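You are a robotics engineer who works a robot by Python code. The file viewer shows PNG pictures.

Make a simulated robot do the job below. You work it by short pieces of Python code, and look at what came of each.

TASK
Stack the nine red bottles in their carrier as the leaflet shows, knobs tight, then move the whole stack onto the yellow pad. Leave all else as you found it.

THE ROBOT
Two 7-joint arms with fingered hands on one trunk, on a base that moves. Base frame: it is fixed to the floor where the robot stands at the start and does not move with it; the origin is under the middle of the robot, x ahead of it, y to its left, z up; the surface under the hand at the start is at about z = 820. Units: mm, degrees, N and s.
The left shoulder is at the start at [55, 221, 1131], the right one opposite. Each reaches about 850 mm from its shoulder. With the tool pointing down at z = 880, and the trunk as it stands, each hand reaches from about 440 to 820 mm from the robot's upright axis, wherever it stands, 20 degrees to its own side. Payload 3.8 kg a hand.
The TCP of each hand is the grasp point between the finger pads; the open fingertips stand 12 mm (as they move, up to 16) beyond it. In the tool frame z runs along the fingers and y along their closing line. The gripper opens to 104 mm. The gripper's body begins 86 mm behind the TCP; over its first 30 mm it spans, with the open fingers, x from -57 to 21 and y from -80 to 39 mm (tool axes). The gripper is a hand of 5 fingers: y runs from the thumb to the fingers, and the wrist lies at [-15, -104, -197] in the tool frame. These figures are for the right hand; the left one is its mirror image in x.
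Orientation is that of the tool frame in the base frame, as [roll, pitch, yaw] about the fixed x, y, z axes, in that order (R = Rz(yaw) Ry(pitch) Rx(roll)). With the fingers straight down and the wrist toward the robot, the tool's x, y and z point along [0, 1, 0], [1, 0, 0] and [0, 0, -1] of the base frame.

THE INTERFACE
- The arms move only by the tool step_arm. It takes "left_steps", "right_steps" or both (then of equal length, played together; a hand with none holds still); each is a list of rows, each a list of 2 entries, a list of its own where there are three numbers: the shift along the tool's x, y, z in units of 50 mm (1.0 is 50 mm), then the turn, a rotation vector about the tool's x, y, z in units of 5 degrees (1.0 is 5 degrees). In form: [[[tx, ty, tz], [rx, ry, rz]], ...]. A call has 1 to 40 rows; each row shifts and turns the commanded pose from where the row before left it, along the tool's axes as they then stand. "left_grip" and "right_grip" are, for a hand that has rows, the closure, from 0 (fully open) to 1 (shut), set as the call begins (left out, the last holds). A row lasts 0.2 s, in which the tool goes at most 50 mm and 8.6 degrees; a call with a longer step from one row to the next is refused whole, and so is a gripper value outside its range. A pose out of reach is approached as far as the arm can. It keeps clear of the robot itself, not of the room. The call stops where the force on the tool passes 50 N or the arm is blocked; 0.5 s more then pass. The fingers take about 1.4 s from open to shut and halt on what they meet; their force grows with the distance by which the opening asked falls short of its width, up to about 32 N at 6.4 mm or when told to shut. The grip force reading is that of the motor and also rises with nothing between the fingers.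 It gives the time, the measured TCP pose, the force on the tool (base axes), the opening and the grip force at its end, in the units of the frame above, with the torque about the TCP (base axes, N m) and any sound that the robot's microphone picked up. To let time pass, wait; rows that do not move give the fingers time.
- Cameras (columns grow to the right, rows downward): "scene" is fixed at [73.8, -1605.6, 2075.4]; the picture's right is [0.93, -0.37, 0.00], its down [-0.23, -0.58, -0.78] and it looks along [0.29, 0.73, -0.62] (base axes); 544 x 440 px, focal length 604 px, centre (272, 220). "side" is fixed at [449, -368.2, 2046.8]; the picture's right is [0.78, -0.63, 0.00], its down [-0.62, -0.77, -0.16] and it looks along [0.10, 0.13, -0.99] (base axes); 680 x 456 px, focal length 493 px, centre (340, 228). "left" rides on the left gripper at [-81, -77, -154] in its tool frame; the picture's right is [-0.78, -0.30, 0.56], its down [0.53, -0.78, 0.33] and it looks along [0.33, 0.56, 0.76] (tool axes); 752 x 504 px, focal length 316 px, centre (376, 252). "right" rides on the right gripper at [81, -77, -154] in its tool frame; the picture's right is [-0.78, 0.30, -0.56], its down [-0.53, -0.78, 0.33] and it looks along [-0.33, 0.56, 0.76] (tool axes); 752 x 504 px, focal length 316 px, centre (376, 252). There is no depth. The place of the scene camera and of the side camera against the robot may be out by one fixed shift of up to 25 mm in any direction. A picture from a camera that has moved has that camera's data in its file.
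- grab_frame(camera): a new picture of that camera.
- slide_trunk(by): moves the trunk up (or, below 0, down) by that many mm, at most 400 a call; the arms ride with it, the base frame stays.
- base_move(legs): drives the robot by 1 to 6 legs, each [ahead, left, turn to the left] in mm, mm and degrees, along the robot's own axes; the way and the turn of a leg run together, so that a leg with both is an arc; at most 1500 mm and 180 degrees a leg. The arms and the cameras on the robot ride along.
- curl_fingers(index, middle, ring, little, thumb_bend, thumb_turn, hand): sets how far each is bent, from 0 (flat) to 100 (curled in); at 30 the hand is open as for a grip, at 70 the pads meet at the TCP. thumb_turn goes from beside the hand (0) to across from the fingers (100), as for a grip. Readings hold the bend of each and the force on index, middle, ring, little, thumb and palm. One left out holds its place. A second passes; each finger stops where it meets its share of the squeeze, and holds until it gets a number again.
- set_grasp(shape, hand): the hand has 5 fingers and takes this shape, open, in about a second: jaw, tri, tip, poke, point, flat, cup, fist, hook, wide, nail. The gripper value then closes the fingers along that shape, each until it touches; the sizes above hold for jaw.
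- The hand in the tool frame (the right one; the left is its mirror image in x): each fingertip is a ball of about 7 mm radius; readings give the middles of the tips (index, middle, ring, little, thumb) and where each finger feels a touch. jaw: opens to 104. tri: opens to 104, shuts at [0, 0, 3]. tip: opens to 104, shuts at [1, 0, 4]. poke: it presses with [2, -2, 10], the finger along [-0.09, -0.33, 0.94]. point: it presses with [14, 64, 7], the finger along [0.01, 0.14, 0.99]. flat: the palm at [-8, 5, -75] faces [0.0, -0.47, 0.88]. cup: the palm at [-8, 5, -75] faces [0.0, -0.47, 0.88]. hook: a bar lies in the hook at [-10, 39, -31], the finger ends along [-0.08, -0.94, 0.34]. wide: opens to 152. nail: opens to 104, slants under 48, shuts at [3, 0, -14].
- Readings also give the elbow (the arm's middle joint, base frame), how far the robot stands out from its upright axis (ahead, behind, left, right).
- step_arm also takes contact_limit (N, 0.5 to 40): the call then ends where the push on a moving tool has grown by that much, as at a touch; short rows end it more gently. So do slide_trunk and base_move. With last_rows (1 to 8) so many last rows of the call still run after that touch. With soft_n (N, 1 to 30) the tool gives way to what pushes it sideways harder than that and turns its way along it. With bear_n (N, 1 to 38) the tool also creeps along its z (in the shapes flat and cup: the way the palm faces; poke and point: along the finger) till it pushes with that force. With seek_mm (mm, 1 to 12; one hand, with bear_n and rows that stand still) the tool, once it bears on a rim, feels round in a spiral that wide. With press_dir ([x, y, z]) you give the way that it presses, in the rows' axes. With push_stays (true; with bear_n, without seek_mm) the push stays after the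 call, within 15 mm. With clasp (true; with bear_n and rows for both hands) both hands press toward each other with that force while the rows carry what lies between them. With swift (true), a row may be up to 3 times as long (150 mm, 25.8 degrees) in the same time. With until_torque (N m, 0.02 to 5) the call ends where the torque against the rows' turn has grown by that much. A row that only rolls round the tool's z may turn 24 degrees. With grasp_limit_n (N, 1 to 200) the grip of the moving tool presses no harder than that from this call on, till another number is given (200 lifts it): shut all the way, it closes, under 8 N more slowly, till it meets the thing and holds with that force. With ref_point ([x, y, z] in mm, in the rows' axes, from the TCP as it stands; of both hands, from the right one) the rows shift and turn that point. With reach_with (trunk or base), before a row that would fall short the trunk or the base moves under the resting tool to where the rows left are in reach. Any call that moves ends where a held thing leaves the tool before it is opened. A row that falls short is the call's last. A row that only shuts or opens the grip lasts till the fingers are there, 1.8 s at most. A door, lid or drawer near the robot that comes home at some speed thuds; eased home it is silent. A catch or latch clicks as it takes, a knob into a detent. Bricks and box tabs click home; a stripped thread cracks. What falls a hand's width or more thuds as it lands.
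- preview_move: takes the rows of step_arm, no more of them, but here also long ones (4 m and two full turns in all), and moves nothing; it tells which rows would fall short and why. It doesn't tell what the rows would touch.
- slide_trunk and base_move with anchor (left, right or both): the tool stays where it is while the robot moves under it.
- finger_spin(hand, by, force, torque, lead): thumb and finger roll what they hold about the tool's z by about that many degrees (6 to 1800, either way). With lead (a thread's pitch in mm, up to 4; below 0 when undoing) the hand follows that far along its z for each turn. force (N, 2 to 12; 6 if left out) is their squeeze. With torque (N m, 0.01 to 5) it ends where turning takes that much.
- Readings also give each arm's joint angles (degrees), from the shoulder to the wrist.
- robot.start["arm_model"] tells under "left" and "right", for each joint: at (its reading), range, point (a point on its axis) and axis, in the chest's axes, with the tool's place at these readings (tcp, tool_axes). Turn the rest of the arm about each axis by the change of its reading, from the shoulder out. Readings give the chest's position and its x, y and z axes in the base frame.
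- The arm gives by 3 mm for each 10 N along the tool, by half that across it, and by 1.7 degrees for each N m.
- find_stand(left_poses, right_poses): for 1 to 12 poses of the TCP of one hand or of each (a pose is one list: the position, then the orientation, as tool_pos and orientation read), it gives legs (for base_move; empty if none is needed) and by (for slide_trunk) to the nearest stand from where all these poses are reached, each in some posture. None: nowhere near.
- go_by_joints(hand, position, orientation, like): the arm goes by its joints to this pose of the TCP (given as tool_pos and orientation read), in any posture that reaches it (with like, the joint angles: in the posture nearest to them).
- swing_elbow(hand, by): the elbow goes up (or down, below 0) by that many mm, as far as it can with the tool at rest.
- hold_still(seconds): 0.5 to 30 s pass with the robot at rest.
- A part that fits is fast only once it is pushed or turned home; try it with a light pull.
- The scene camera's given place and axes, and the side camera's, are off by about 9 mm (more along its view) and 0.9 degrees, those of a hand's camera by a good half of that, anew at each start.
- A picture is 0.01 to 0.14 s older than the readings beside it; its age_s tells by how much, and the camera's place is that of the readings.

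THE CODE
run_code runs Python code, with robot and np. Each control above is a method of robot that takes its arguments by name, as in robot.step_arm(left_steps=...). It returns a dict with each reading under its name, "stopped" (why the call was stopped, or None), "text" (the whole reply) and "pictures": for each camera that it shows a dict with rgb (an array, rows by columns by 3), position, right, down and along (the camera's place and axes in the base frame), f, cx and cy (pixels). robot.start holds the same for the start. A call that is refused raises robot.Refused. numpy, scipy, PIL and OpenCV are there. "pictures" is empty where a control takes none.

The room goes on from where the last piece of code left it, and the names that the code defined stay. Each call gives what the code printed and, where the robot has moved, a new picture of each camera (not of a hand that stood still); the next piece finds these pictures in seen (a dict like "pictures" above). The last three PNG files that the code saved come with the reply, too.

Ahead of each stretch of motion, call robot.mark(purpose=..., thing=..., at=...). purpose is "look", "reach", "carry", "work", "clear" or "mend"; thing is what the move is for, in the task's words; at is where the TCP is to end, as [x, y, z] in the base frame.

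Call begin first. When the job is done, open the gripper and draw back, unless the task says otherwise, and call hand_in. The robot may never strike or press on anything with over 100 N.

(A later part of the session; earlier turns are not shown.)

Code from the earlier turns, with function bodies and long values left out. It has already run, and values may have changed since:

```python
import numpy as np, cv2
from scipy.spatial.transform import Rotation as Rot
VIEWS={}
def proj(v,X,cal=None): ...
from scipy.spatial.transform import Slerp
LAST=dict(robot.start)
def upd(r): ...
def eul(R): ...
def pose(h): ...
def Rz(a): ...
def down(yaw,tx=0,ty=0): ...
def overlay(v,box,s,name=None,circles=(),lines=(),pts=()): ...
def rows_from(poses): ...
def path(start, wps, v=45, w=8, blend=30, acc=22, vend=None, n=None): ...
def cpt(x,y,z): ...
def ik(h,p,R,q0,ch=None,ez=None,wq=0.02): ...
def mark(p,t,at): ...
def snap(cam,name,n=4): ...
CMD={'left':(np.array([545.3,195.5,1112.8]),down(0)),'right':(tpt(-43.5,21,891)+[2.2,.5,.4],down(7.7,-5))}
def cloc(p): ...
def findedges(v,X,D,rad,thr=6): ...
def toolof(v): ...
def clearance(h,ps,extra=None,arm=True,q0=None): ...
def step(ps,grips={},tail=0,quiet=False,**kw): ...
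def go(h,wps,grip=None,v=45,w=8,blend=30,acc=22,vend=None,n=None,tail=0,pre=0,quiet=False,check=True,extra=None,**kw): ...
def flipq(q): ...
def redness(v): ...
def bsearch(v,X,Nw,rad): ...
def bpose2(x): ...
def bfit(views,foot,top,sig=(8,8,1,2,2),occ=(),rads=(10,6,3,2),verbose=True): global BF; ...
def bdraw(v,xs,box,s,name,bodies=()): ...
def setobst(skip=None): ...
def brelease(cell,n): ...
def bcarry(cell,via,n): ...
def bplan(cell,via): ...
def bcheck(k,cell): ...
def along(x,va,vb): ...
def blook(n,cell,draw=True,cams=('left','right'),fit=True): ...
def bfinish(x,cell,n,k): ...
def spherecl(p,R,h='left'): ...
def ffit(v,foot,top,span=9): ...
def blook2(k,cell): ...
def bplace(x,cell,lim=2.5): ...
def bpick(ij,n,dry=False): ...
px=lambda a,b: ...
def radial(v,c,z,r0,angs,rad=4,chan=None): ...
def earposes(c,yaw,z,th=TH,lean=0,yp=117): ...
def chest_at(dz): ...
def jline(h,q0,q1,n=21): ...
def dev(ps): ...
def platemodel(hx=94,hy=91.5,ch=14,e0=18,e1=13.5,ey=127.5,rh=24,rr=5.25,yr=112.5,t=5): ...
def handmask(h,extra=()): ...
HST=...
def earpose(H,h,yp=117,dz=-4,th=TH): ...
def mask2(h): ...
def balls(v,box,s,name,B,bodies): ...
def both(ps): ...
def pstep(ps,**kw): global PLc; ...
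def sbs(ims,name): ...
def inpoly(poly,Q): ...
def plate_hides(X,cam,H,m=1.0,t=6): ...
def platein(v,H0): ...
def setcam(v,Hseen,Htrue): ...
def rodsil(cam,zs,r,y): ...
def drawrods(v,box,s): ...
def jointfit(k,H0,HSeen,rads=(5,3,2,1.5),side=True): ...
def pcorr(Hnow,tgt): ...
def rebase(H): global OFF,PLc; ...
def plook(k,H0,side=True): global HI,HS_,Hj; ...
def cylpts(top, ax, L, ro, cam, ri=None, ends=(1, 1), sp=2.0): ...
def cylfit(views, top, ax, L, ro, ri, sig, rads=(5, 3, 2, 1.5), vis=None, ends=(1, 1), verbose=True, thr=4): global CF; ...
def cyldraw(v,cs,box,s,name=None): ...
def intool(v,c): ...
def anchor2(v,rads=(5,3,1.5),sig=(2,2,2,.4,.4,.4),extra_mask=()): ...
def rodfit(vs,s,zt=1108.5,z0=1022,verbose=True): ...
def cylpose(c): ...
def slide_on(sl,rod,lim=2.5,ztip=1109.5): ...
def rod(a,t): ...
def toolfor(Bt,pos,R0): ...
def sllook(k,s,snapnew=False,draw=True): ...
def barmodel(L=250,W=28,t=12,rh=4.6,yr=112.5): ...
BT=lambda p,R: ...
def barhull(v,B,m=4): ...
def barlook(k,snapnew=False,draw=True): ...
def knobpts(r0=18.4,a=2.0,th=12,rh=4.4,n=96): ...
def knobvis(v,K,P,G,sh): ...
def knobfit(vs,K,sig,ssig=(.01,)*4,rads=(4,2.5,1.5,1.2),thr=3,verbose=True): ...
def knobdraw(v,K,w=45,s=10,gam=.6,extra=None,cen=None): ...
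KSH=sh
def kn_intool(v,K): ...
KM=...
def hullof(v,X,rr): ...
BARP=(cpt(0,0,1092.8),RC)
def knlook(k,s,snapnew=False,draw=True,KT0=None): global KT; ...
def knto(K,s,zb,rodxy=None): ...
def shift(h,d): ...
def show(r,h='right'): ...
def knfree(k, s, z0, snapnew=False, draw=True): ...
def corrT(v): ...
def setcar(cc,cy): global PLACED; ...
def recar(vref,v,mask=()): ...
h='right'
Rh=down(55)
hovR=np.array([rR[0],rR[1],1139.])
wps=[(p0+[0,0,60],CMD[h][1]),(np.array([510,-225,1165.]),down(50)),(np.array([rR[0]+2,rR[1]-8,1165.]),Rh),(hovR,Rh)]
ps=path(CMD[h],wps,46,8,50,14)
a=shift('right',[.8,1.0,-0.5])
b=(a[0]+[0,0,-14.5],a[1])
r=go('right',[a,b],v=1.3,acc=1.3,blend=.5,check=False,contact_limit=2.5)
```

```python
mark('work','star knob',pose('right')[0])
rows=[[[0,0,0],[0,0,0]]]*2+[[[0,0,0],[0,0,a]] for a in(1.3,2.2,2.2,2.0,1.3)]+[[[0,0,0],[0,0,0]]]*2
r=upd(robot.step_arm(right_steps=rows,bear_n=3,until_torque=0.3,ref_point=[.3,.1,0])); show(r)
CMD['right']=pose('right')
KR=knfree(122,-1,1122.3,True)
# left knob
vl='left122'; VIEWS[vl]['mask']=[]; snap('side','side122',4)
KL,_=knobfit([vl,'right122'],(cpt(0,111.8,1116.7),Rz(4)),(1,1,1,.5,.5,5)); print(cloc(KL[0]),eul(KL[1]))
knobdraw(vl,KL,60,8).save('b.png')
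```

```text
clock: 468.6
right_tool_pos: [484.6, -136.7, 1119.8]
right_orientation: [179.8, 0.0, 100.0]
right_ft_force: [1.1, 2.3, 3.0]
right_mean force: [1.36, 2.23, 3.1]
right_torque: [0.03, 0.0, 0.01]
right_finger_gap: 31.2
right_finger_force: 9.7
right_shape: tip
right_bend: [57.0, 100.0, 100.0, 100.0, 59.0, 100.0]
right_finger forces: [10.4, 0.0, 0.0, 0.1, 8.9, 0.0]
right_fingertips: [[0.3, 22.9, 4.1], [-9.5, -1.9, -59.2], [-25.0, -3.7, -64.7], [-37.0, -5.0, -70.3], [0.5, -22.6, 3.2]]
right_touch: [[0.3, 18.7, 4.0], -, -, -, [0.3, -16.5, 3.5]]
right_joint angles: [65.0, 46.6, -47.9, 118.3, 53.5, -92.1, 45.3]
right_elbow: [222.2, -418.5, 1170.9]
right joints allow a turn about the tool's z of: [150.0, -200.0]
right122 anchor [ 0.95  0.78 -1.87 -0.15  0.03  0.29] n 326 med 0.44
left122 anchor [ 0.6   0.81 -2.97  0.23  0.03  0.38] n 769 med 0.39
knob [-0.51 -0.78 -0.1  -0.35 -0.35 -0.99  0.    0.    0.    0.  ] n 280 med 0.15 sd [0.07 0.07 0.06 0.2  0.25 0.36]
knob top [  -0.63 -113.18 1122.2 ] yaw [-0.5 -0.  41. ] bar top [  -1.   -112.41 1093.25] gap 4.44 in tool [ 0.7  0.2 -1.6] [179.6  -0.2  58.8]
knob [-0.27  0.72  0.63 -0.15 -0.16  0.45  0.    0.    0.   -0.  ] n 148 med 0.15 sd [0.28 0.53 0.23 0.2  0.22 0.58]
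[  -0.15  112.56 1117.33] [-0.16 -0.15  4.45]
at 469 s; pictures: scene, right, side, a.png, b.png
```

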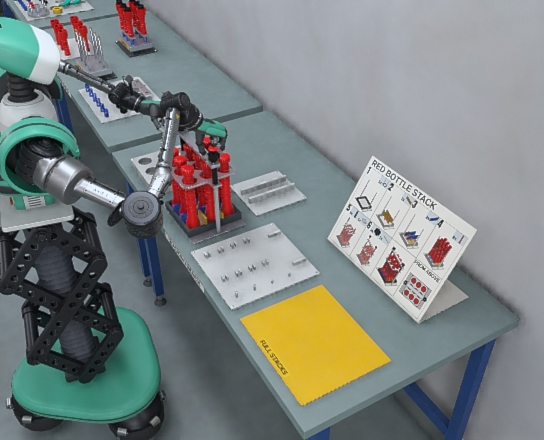

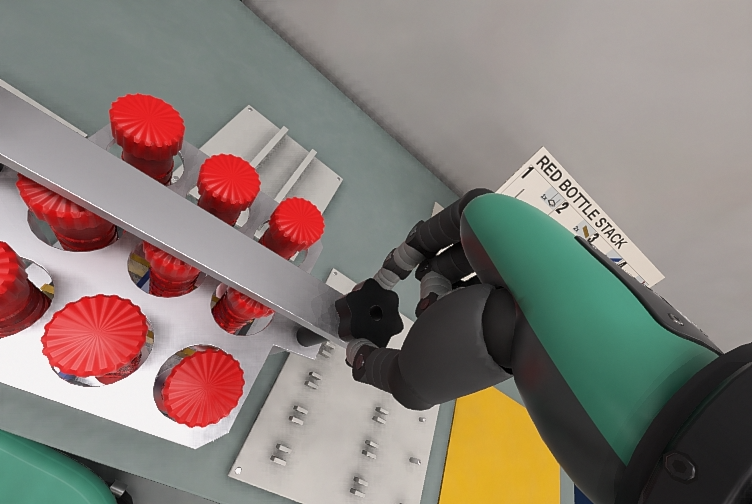

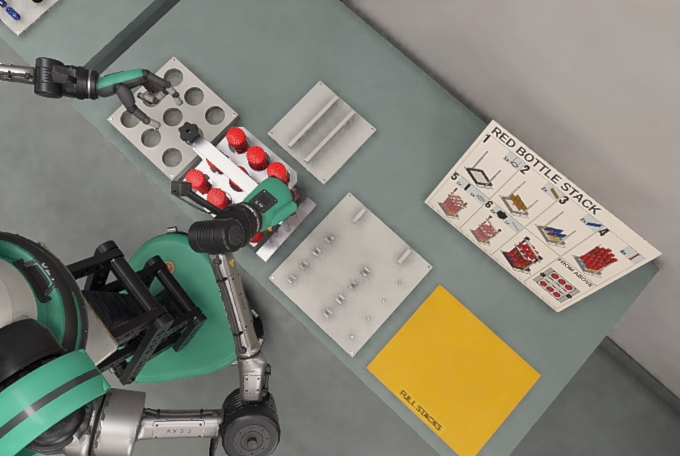

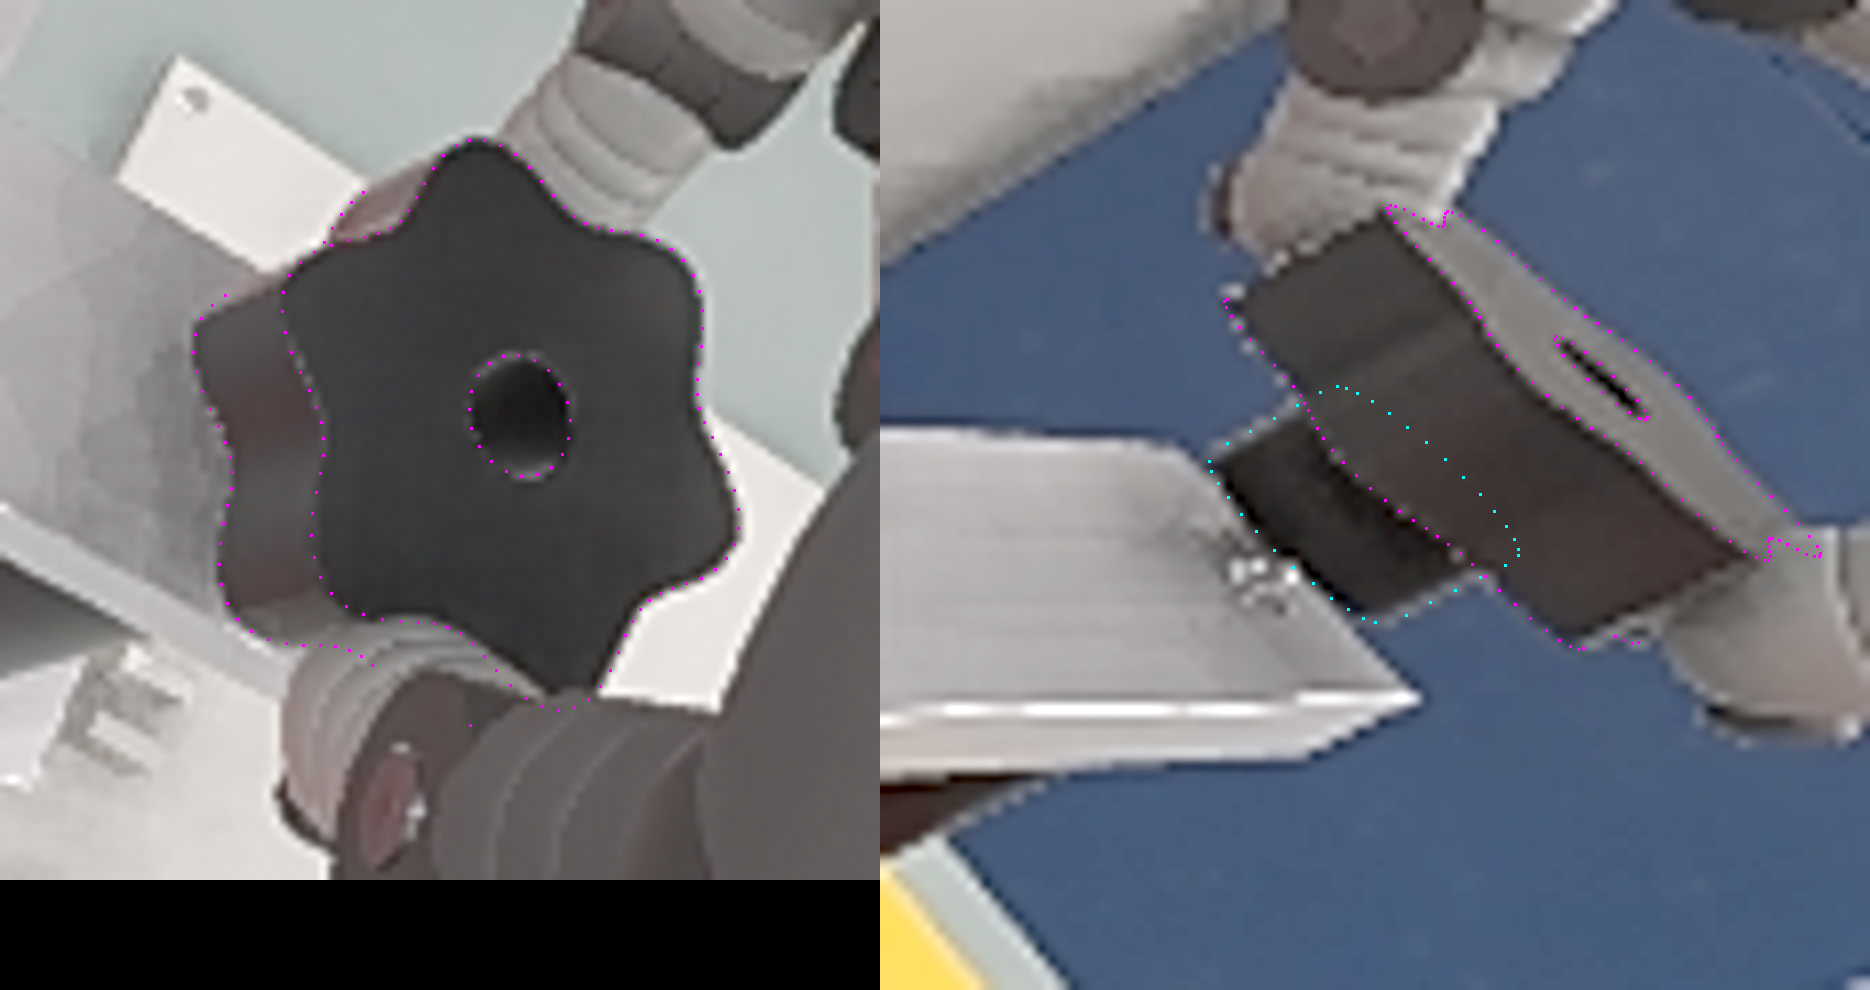

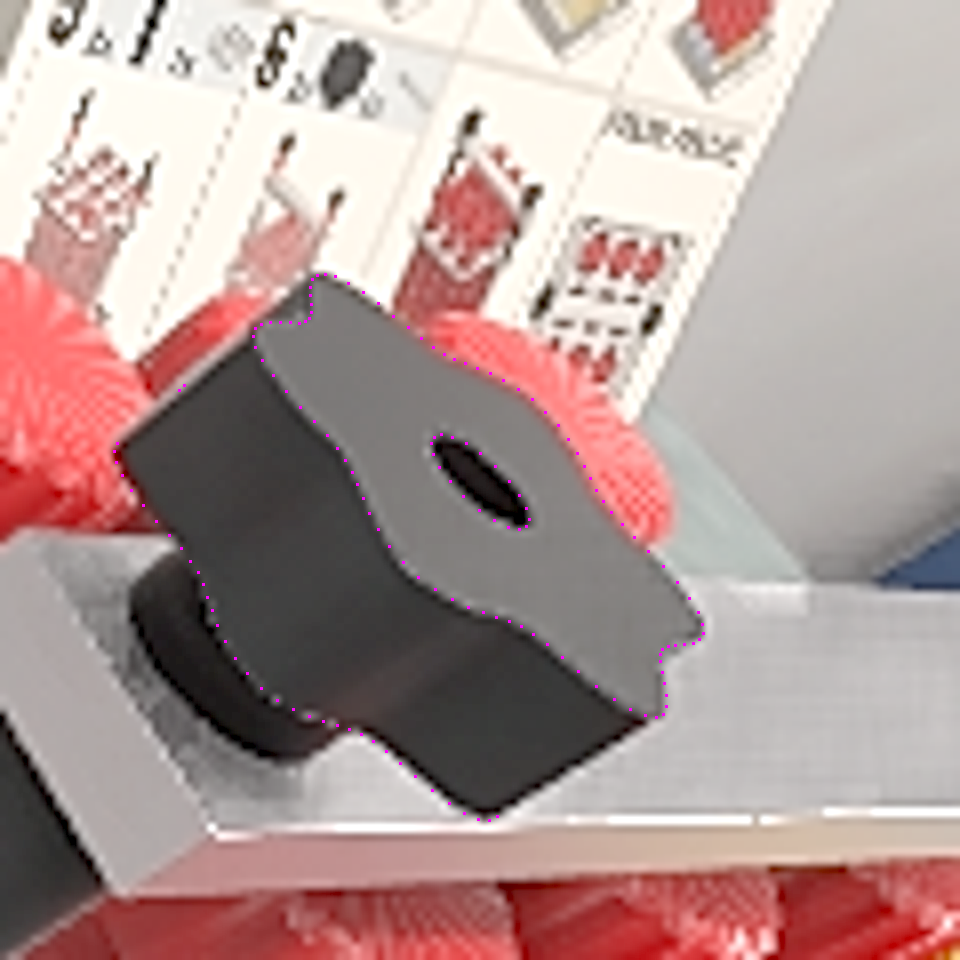

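```python
h='left'; HS=HST
RL=down(-25.6); tL=KL[0]+[0,0,-7.5]-RL@[0,0,3.5]; print(tL)
p0,R0=CMD[h]
Rm1=Slerp([0,1],Rot.from_matrix([R0,RL]))([.55]).as_matrix()[0]
hovL=tL+[0,0,32]
wps=[(np.array([445,180,1150.]),Rm1),(tL+[0,8,62],RL),(hovL,RL)]
ps=path(CMD[h],wps,36,8,40,16)
print(len(ps),clearance(h,ps))
rows=rows_from(ps)
r=robot.preview_move(left_steps=rows); print(r['text'])
for a in(30,60,90):
    r=robot.preview_move(left_steps=rows+[[[0,0,.64],[0,0,0]],[[0,0,0],[0,0,a/5]]]); print(a,r['text'][:300])
q=np.array(LAST['left_joint angles'])
for p,R in ps:
    q,e=ik(h,p,R,q); print(p.round(0),q.round(0),round(e,1))
```

```text
[ 448.71   87.02 1113.33]
13 {'rodL': (31, 11, 0), 'sl1': (56, 11, 3), 'bar': (37, 11, 0), 'knL': (21, 11, 0)}
every row is in reach
left fingertips at the last pose, as now bent (base frame): [[479.0, 72.0, 1141.0], [450.0, 96.0, 1192.0], [454.0, 112.0, 1201.0], [458.0, 124.0, 1207.0], [419.0, 101.0, 1142.0]]
30 every row is in reach
left fingertips at the last pose, as now bent (base frame): [[468.0, 59.0, 1109.0], [455.0, 95.0, 1160.0], [466.0, 106.0, 1169.0], [475.0, 115.0, 1175.0], [430.0, 114.0, 1110.0]]
60 every row is in reach
left fingertips at the last pose, as now bent (base frame): [[452.0, 53.0, 1109.0], [458.0, 91.0, 1160.0], [474.0, 95.0, 1169.0], [486.0, 98.0, 1175.0], [447.0, 120.0, 1110.0]]
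90 every row is in reach
left fingertips at the last pose, as now bent (base frame): [[435.0, 57.0, 1109.0], [459.0, 86.0, 1160.0], [475.0, 82.0, 1169.0], [487.0, 78.0, 1175.0], [464.0, 117.0, 1110.0]]
[ 439.  182. 1050.] [ 40.  90. -61. 127.  65.  -3.  82.] 0.0
[ 439.  182. 1056.] [ 41.  91. -60. 128.  77.  -6.  69.] 0.0
[ 440.  182. 1071.] [ 43.  91. -57. 128.  85. -12.  60.] 0.0
[ 441.  181. 1091.] [ 47.  90. -54. 129.  87. -22.  55.] 0.0
[ 443.  181. 1110.] [ 51.  88. -50. 128.  88. -33.  51.] 0.0
[ 444.  180. 1130.] [ 55.  84. -48. 127.  88. -43.  48.] 0.0
[ 445.  174. 1146.] [ 60.  79. -47. 126.  86. -54.  46.] 0.0
[ 446.  160. 1156.] [ 66.  72. -48. 125.  82. -64.  45.] 0.0
[ 447.  139. 1162.] [ 71.  64. -50. 124.  77. -72.  44.] 0.0
[ 448.  119. 1168.] [ 77.  57. -54. 122.  74. -80.  42.] 0.0
[ 449.   99. 1173.] [ 81.  50. -57. 120.  71. -86.  40.] 0.0
[ 449.   90. 1156.] [ 80.  48. -59. 120.  69. -85.  41.] 0.0
[ 449.   87. 1145.] [ 79.  48. -60. 121.  67. -84.  42.] 0.0
at 469 s; pictures: scene, side
```

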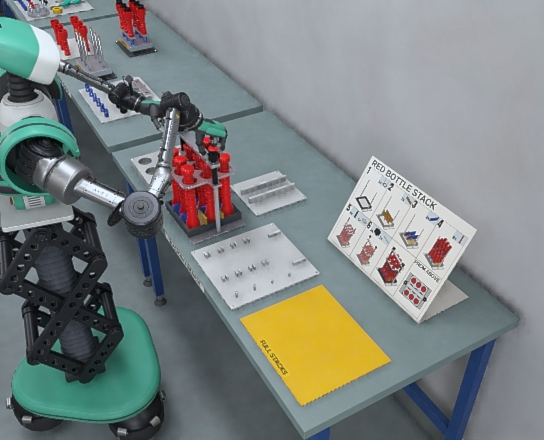

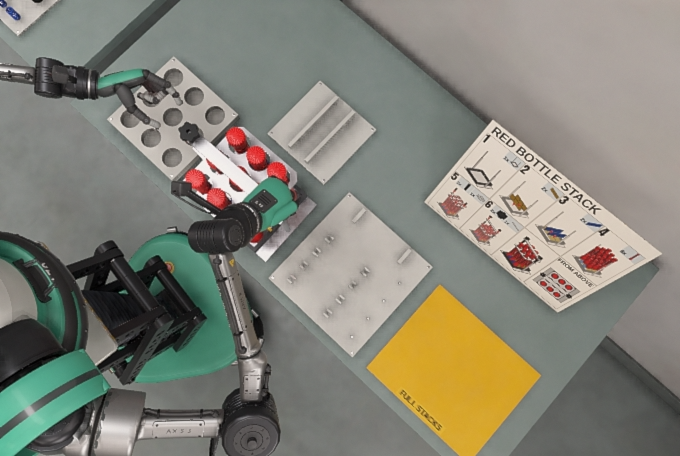

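```python
mark('reach','star knob',tL)
r=step({'left':ps},{})
print(r['right_ft_force'],r['right_tool_pos'],r['chest position'])
KML=[np.stack([752-KM[0][:,0]+2,KM[0][:,1]-3],1).astype(np.int32)]
def lkn(k,K0,snapnew=True,draw=True):
    vl=f'left{k}'
    if snapnew: snap('left',vl,4)
    VIEWS[vl].pop('corr',None)
    anchor2(vl,extra_mask=[hullof(vl,[K0[0],K0[0]-[0,0,14]],[23,23]),barhull(vl,BARP)]+KML,sig=(3,3,2,.4,.4,.6),rads=(7,5,3,1.5))
    VIEWS[vl]['mask']=KML
    K,_=knobfit([vl],K0,(2,2,.3,.3,.3,6),rads=(6,4,2.5,1.5,1.2)); T=kn_intool(vl,K)
    print('left knob',cloc(K[0]).round(2),np.round(eul(K[1]),1),'in tool',T[0].round(2),np.round(eul(T[1]),1))
    if draw: knobdraw(vl,K,70,7).save('a.png')
    return K,T
KL,TL=lkn(123,KL)
```

```text
t 471.4 stopped: None
left [447.7, 86.1, 1144.6] [-179.8, 0.1, 64.4] F [0.2, -0.1, 0.4] T [0.05, 0.0, 0.03] gap 52.4 ff [0.0, 0.1, 0.0, 0.1, 0.0, 0.0] err [-1.  -0.9 -0.7] rows 12 q [ 76  47 -56 121  66 -87  41]
[0.9, 3.0, 1.7] [484.6, -136.9, 1119.9] [-17.5, 1.1, 1256.0]
left123 anchor [ 1.51 -0.41 -1.76  0.18  0.16  0.13] n 525 med 0.22
knob [-0.89  0.11  0.44  0.06 -0.13  0.09  0.    0.    0.    0.  ] n 134 med 0.2 sd [0.15 0.09 0.26 0.28 0.27 0.4 ]
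left knob [  -1.02  112.81 1117.77] [-0.1 -0.3  4.5] in tool [-0.25  0.54 27.9 ] [179.8   0.3  59.8]
at 471 s; pictures: scene, left, side, a.png
```

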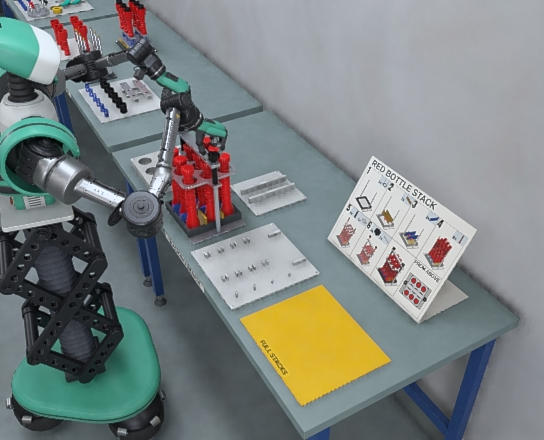

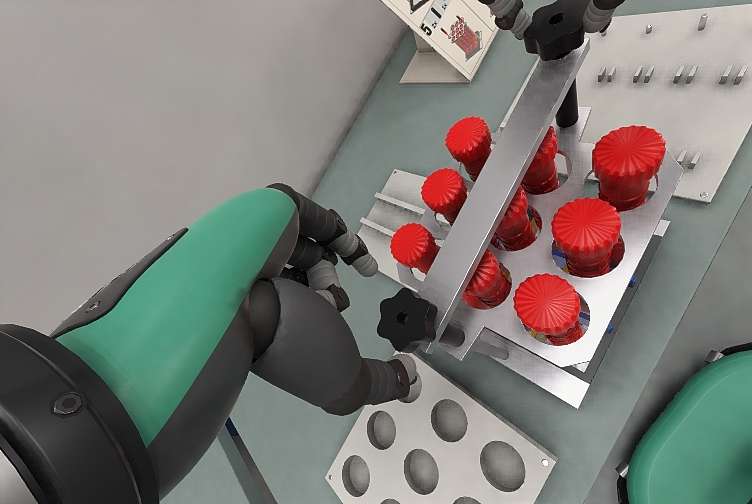

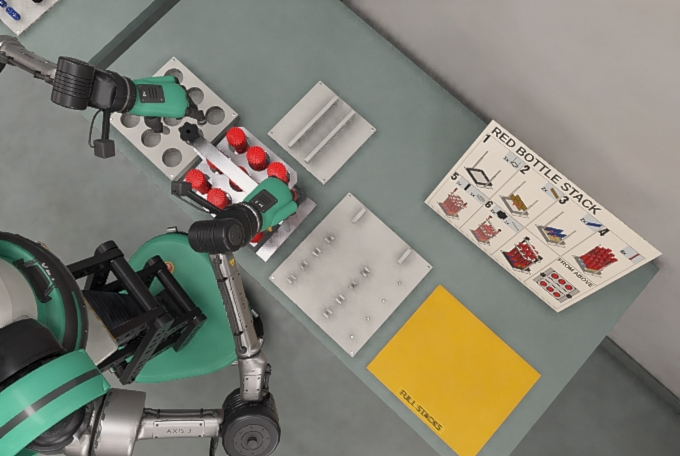

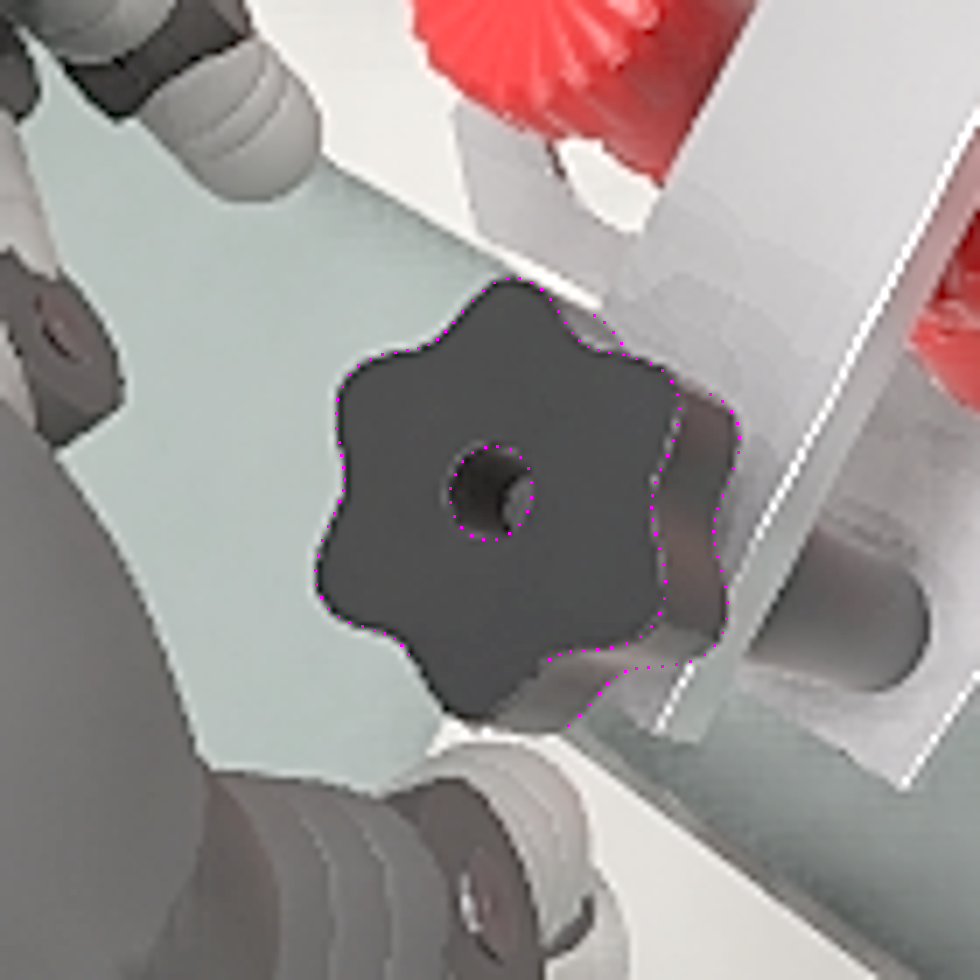

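```python
p,R=CMD['left']; c=(p+R@[-.2,.5,27.9+4.5],R)
r=go('left',[c],grip=0.55,v=12,acc=6,check=False,contact_limit=4)
KL,TL=lkn(124,KL); print(r['left_fingertips'])
```

```text
t 473.3 stopped: None
left [448.5, 85.4, 1112.6] [-179.8, 0.1, 64.6] F [0.0, -0.4, -0.4] T [0.01, 0.0, -0.03] gap 45.8 ff [0.0, 0.0, 0.0, 0.1, 0.1, 0.0] err [-0.6 -1.2 -0.3] rows 5 q [ 72  48 -58 122  62 -84  41]
left124 anchor [ 0.69  0.56 -1.63  0.28  0.21  0.08] n 501 med 0.2
knob [-0.19 -0.05  0.18  0.03  0.12  0.01  0.    0.    0.   -0.  ] n 142 med 0.22 sd [0.18 0.08 0.25 0.27 0.27 0.39]
left knob [  -1.21  112.79 1117.95] [-0.1 -0.2  4.5] in tool [ 0.26 -0.95 -4.2 ] [180.    0.1  59.8]
[[0.3, 29.2, 3.6], [8.8, -3.8, -47.0], [24.8, -7.0, -54.8], [36.0, -7.9, -61.1], [0.4, -32.1, 3.3]]
at 473 s; pictures: scene, left, side, a.png
```

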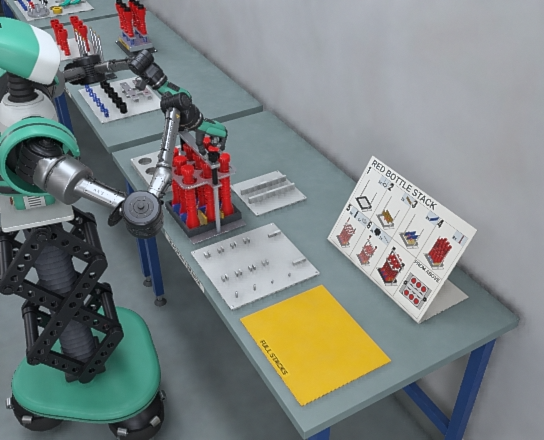

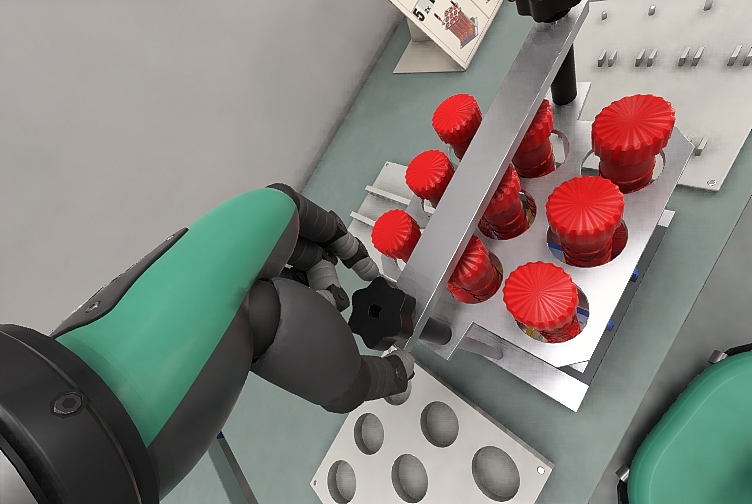

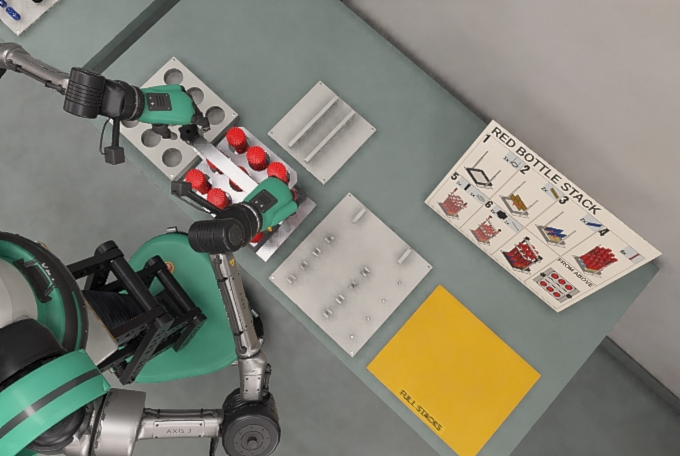

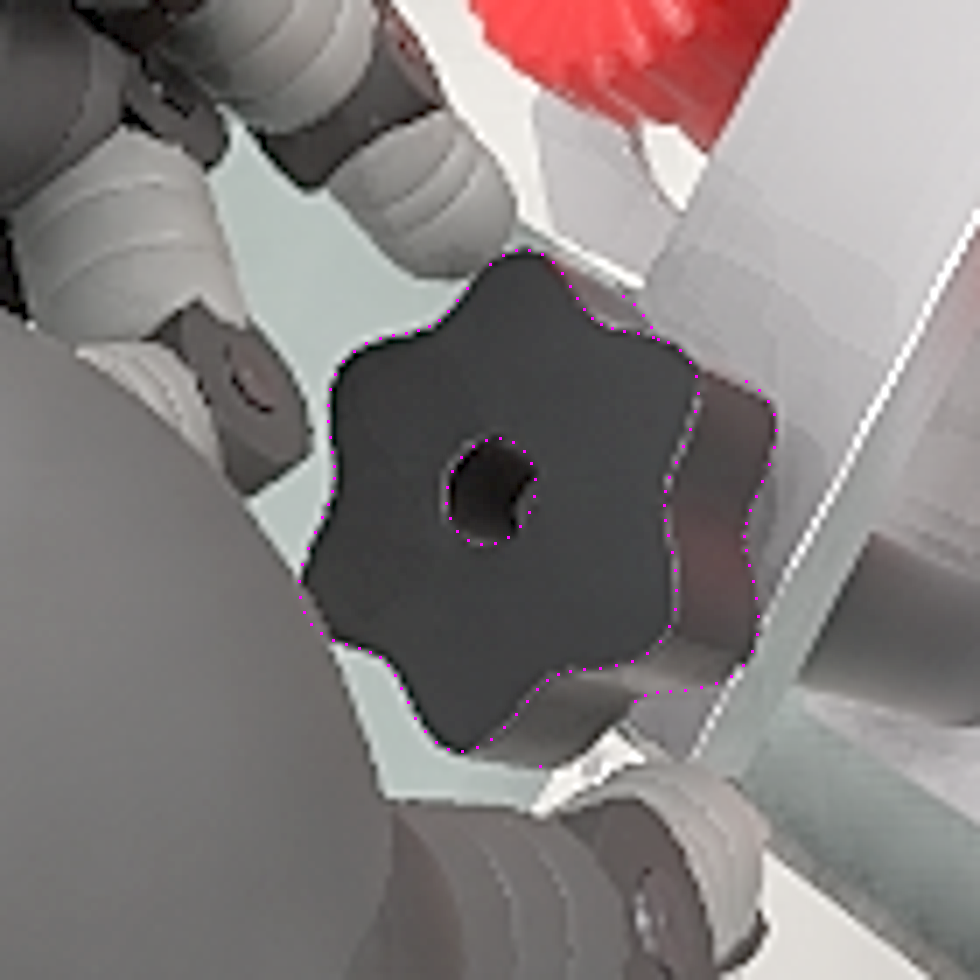

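```python
mark('work','star knob',pose('left')[0])
r=step({'left':[CMD['left']]*6},{'left':1.0},grasp_limit_n=20)
print(r['left_fingertips'],r.get('left_touch'),r['right_ft_force'])
if r['left_finger_gap']>27 and min(r['left_finger forces'][0],r['left_finger forces'][4])>6:
    mark('work','star knob',pose('right')[0]-[0,0,5])
    r=upd(robot.finger_spin(hand='right',by=1180,lead=2.0,torque=0.15,force=7)); show(r); print(r['left_ft_force'],r['left_torque'],r['left_finger forces'])
    CMD['right']=pose('right')
    snap('right','right125',4); snap('left','left125',4)
```

```text
t 476.0 stopped: None
left [449.7, 85.5, 1111.3] [-179.8, 0.1, 64.6] F [0.4, 0.0, 0.0] T [-0.01, 0.0, 0.01] gap 30.4 ff [17.6, 0.0, 0.0, 0.0, 18.2, 0.0] err [ 0.6 -1.1 -1.6] rows 5 q [ 72  48 -58 122  62 -84  41]
[[-0.1, 22.3, 2.8], [8.2, -3.0, -58.2], [25.0, -5.5, -64.8], [37.8, -4.6, -71.7], [-0.3, -22.7, 2.6]] [[-0.5, 18.2, 2.3], None, None, None, [-0.2, -17.5, 3.2]] [0.5, 0.8, 1.3]
clock: 545.0
right_tool_pos: [486.1, -138.3, 1113.5]
right_orientation: [180.0, 0.2, 64.8]
right_ft_force: [0.6, 0.1, -0.3]
right_mean force: [-0.25, -0.02, 0.2]
right_torque: [-0.01, -0.01, 0.0]
right_finger_gap: 44.4
right_finger_force: 0.1
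right_shape: tip
right_bend: [52.0, 93.0, 95.0, 96.0, 51.0, 100.0]
right_finger forces: [0.0, 0.1, 0.0, 0.1, 0.1, 0.0]
right_fingertips: [[0.2, 28.5, 3.7], [-8.7, -4.4, -47.2], [-25.1, -7.0, -55.6], [-36.8, -8.3, -62.3], [-0.9, -31.4, 2.9]]
right_joint angles: [67.6, 35.9, -52.8, 115.2, 38.2, -114.9, 76.5]
right_elbow: [255.8, -372.8, 1164.4]
fingers rolled: 1123.0
strokes: 28
stopped: the twist at the wrist rose to the torque asked for
[-0.7, 1.5, 0.4] [0.02, 0.01, -0.02] [17.5, 0.0, 0.0, 0.0, 18.5, 0.0]
at 545 s; pictures: scene, right, left, side
```

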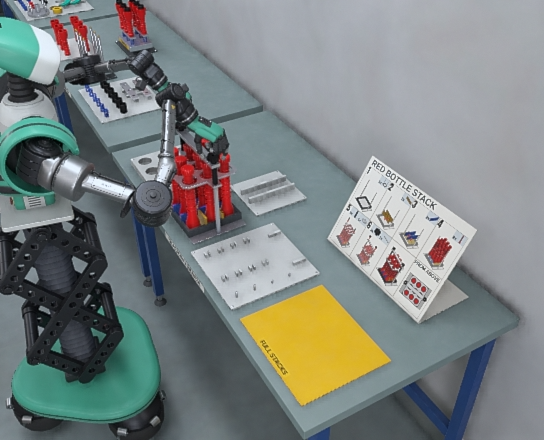

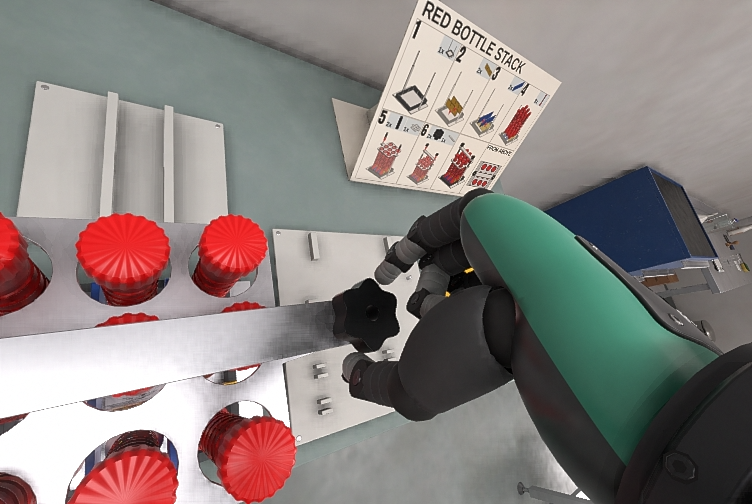

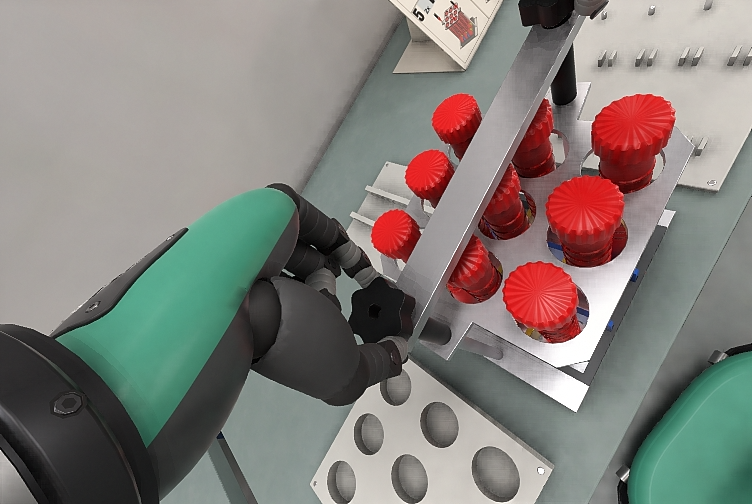

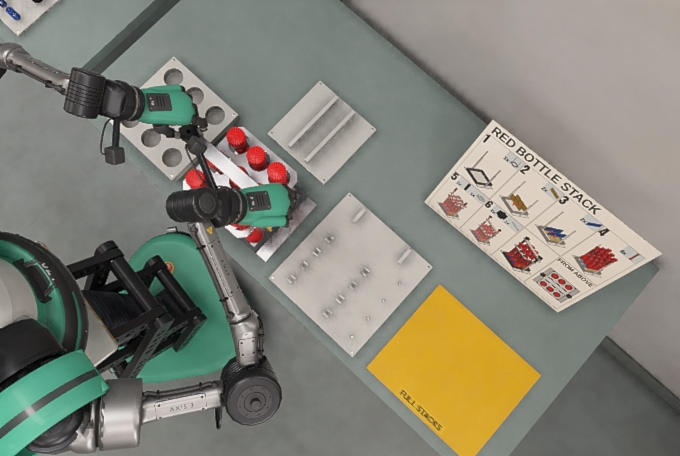

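```python
def rkn(k,K0,snapnew=True,draw=True,search=False):
    v=f'right{k}'
    if snapnew: snap('right',v,4)
    VIEWS[v].pop('corr',None)
    anchor2(v,extra_mask=[hullof(v,[K0[0],K0[0]-[0,0,14]],[23,23]),barhull(v,BARP)]+KM,sig=(3,3,2,.4,.4,.6),rads=(7,5,3,1.5))
    VIEWS[v]['mask']=KM
    if search:
        best=None
        for a in range(0,60,5):
            K=(K0[0],Rz(a)); P,D,G=knobpts(*KSH); i=np.where(knobvis(v,K,P,G,KSH)&(G==0))[0]
            e,n,g=findedges(v,K[0]+P[i]@K[1].T,D[i]@K[1].T,5,8); d=np.abs(((proj(v,K[0]+P[i]@K[1].T)-e)*n).sum(1)); sc=np.where(g,d,5).mean()
            if best is None or sc<best[0]: best=(sc,K)
        K0=best[1]
    K,_=knobfit([v],K0,(1.5,1.5,2,.3,.3,6),rads=(6,4,2.5,1.5,1.2)); T=kn_intool(v,K)
    print('right knob',cloc(K[0]).round(2),np.round(eul(K[1]),1),'in tool',T[0].round(2),np.round(eul(T[1]),1))
    if draw: knobdraw(v,K,70,7).save('a.png')
    return K,T
KR,TR=rkn(125,(cpt(-.3,-112.7,1117.4),Rz(0)),False,search=True)
KL,TL=lkn(125,KL,False,False)
im=overlay('left125',(490,0,630,110),7); im.save('b.png')
```

```text
right125 anchor [ 1.38  0.06 -2.11 -0.12 -0.1   0.21] n 239 med 0.37
knob [-0.09  0.3   0.53 -0.09  0.09  0.2   0.   -0.   -0.    0.  ] n 137 med 0.13 sd [0.09 0.22 0.35 0.25 0.26 0.32]
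right knob [  -0.34 -112.39 1117.93] [-0.1  0.1  0.2] in tool [ 3.83 -1.89 -3.44] [-180.     0.1   64.3]
left125 anchor [ 0.8   0.3  -1.59  0.28  0.18  0.05] n 502 med 0.23
knob [-0.12 -0.11  0.05  0.01  0.14  0.53  0.   -0.    0.   -0.  ] n 124 med 0.2 sd [0.18 0.09 0.25 0.27 0.26 0.41]
left knob [  -1.35  112.71 1118.01] [-0.  -0.   5.1] in tool [ 0.25 -1.15 -4.75] [-180.    -0.    59.3]
at 545 s; pictures: a.png, b.png
```

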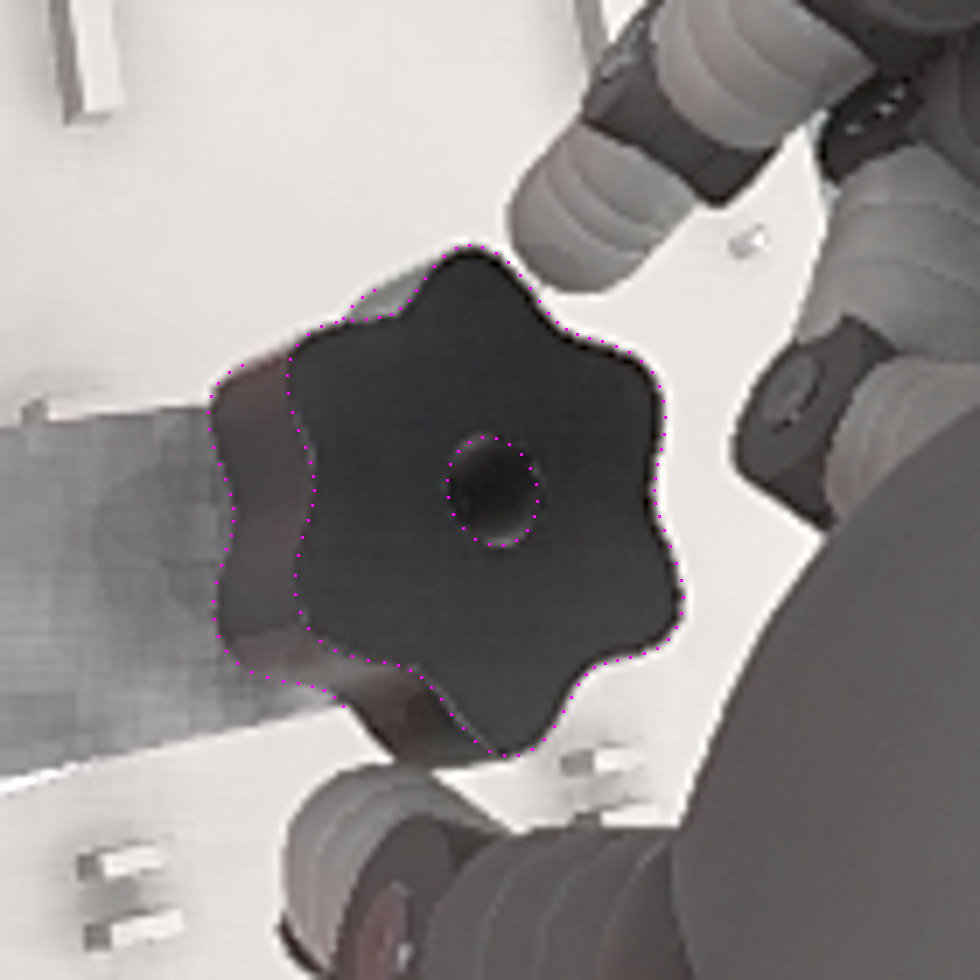

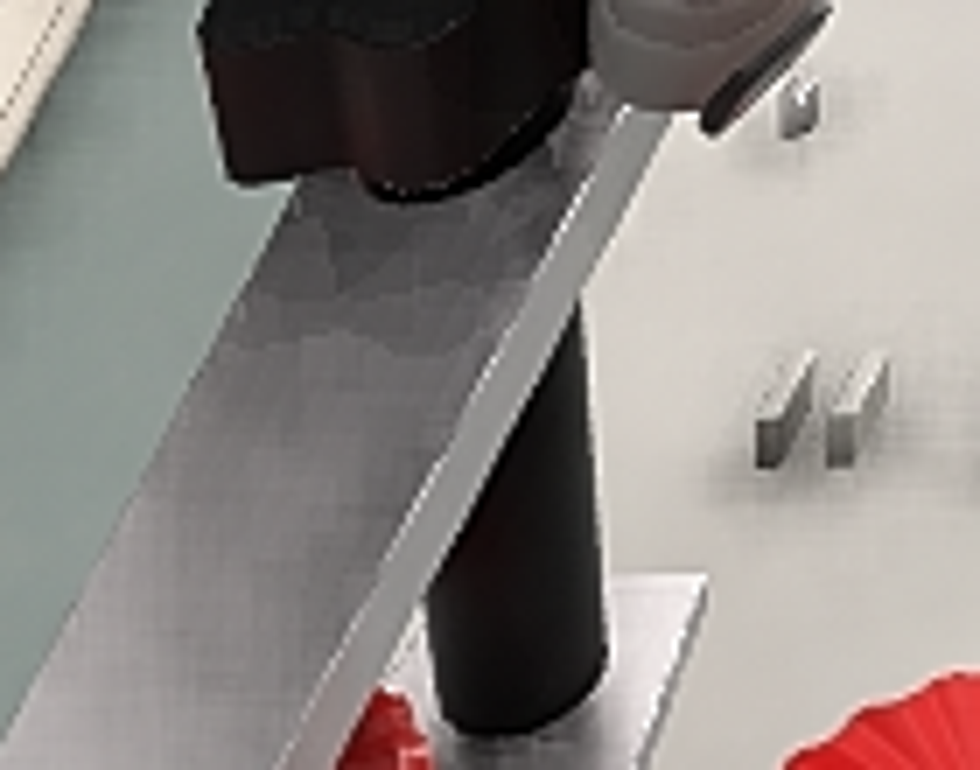

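```python
h='right'
def rollposes(start,angs):
    ps=[start]
    for a in angs: ps.append((ps[-1][0],ps[-1][1]@Rz(a)))
    return ps
p,R=CMD[h]
s0=(p+R@[3.2,-1.6,0.8],R@Rz(-4))
tot=-(90.2-(eul(toolof('right125')[1])[2]-90))+4; print(tot)
w=np.array([1,1.7,2,2,2,1.5,.8]); ps=[CMD[h]]+rollposes(s0,w/w.sum()*tot)
print(robot.preview_move(right_steps=rows_from(ps))['text'])
mark('reach','star knob',s0[0])
r=step({h:ps},{h:0.48})
print(r['left_ft_force'])
KR,TR=rkn(126,KR); print(r['right_fingertips'])
```

```text
-111.66732266815814
every row is in reach
right fingertips at the last pose, as now bent (base frame): [[485.0, -106.0, 1109.0], [494.0, -139.0, 1160.0], [510.0, -142.0, 1168.0], [522.0, -143.0, 1175.0], [487.0, -166.0, 1110.0]]
t 547.2 stopped: None
right [486.6, -135.2, 1111.7] [179.9, -0.1, -179.3] F [-0.1, -0.2, -0.2] T [-0.03, -0.01, 0.0] gap 53.6 ff [0.0, 0.0, 0.0, 0.0, 0.1, 0.0] err [ 0.6 -0.5 -1. ] rows 8 q [ 68  41 -45  90  98 -92 -46]
[-0.5, 2.6, -0.1]
right126 anchor [ 0.35 -0.47 -0.82  0.    0.13  0.16] n 515 med 0.37
knob [-0.83 -0.39 -0.15  0.09 -0.04 -0.    0.   -0.   -0.   -0.  ] n 146 med 0.14 sd [0.19 0.17 0.36 0.25 0.26 0.32]
right knob [  -1.22 -112.64 1117.77] [0.  0.1 0.2] in tool [ 0.88 -1.98 -4.3 ] [ 180.    -0.3 -179.7]
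[[0.3, 34.1, 3.6], [-8.7, -4.4, -47.2], [-25.1, -7.0, -55.6], [-36.8, -8.3, -62.3], [0.2, -35.7, 3.3]]
at 547 s; pictures: scene, right, side, a.png
```

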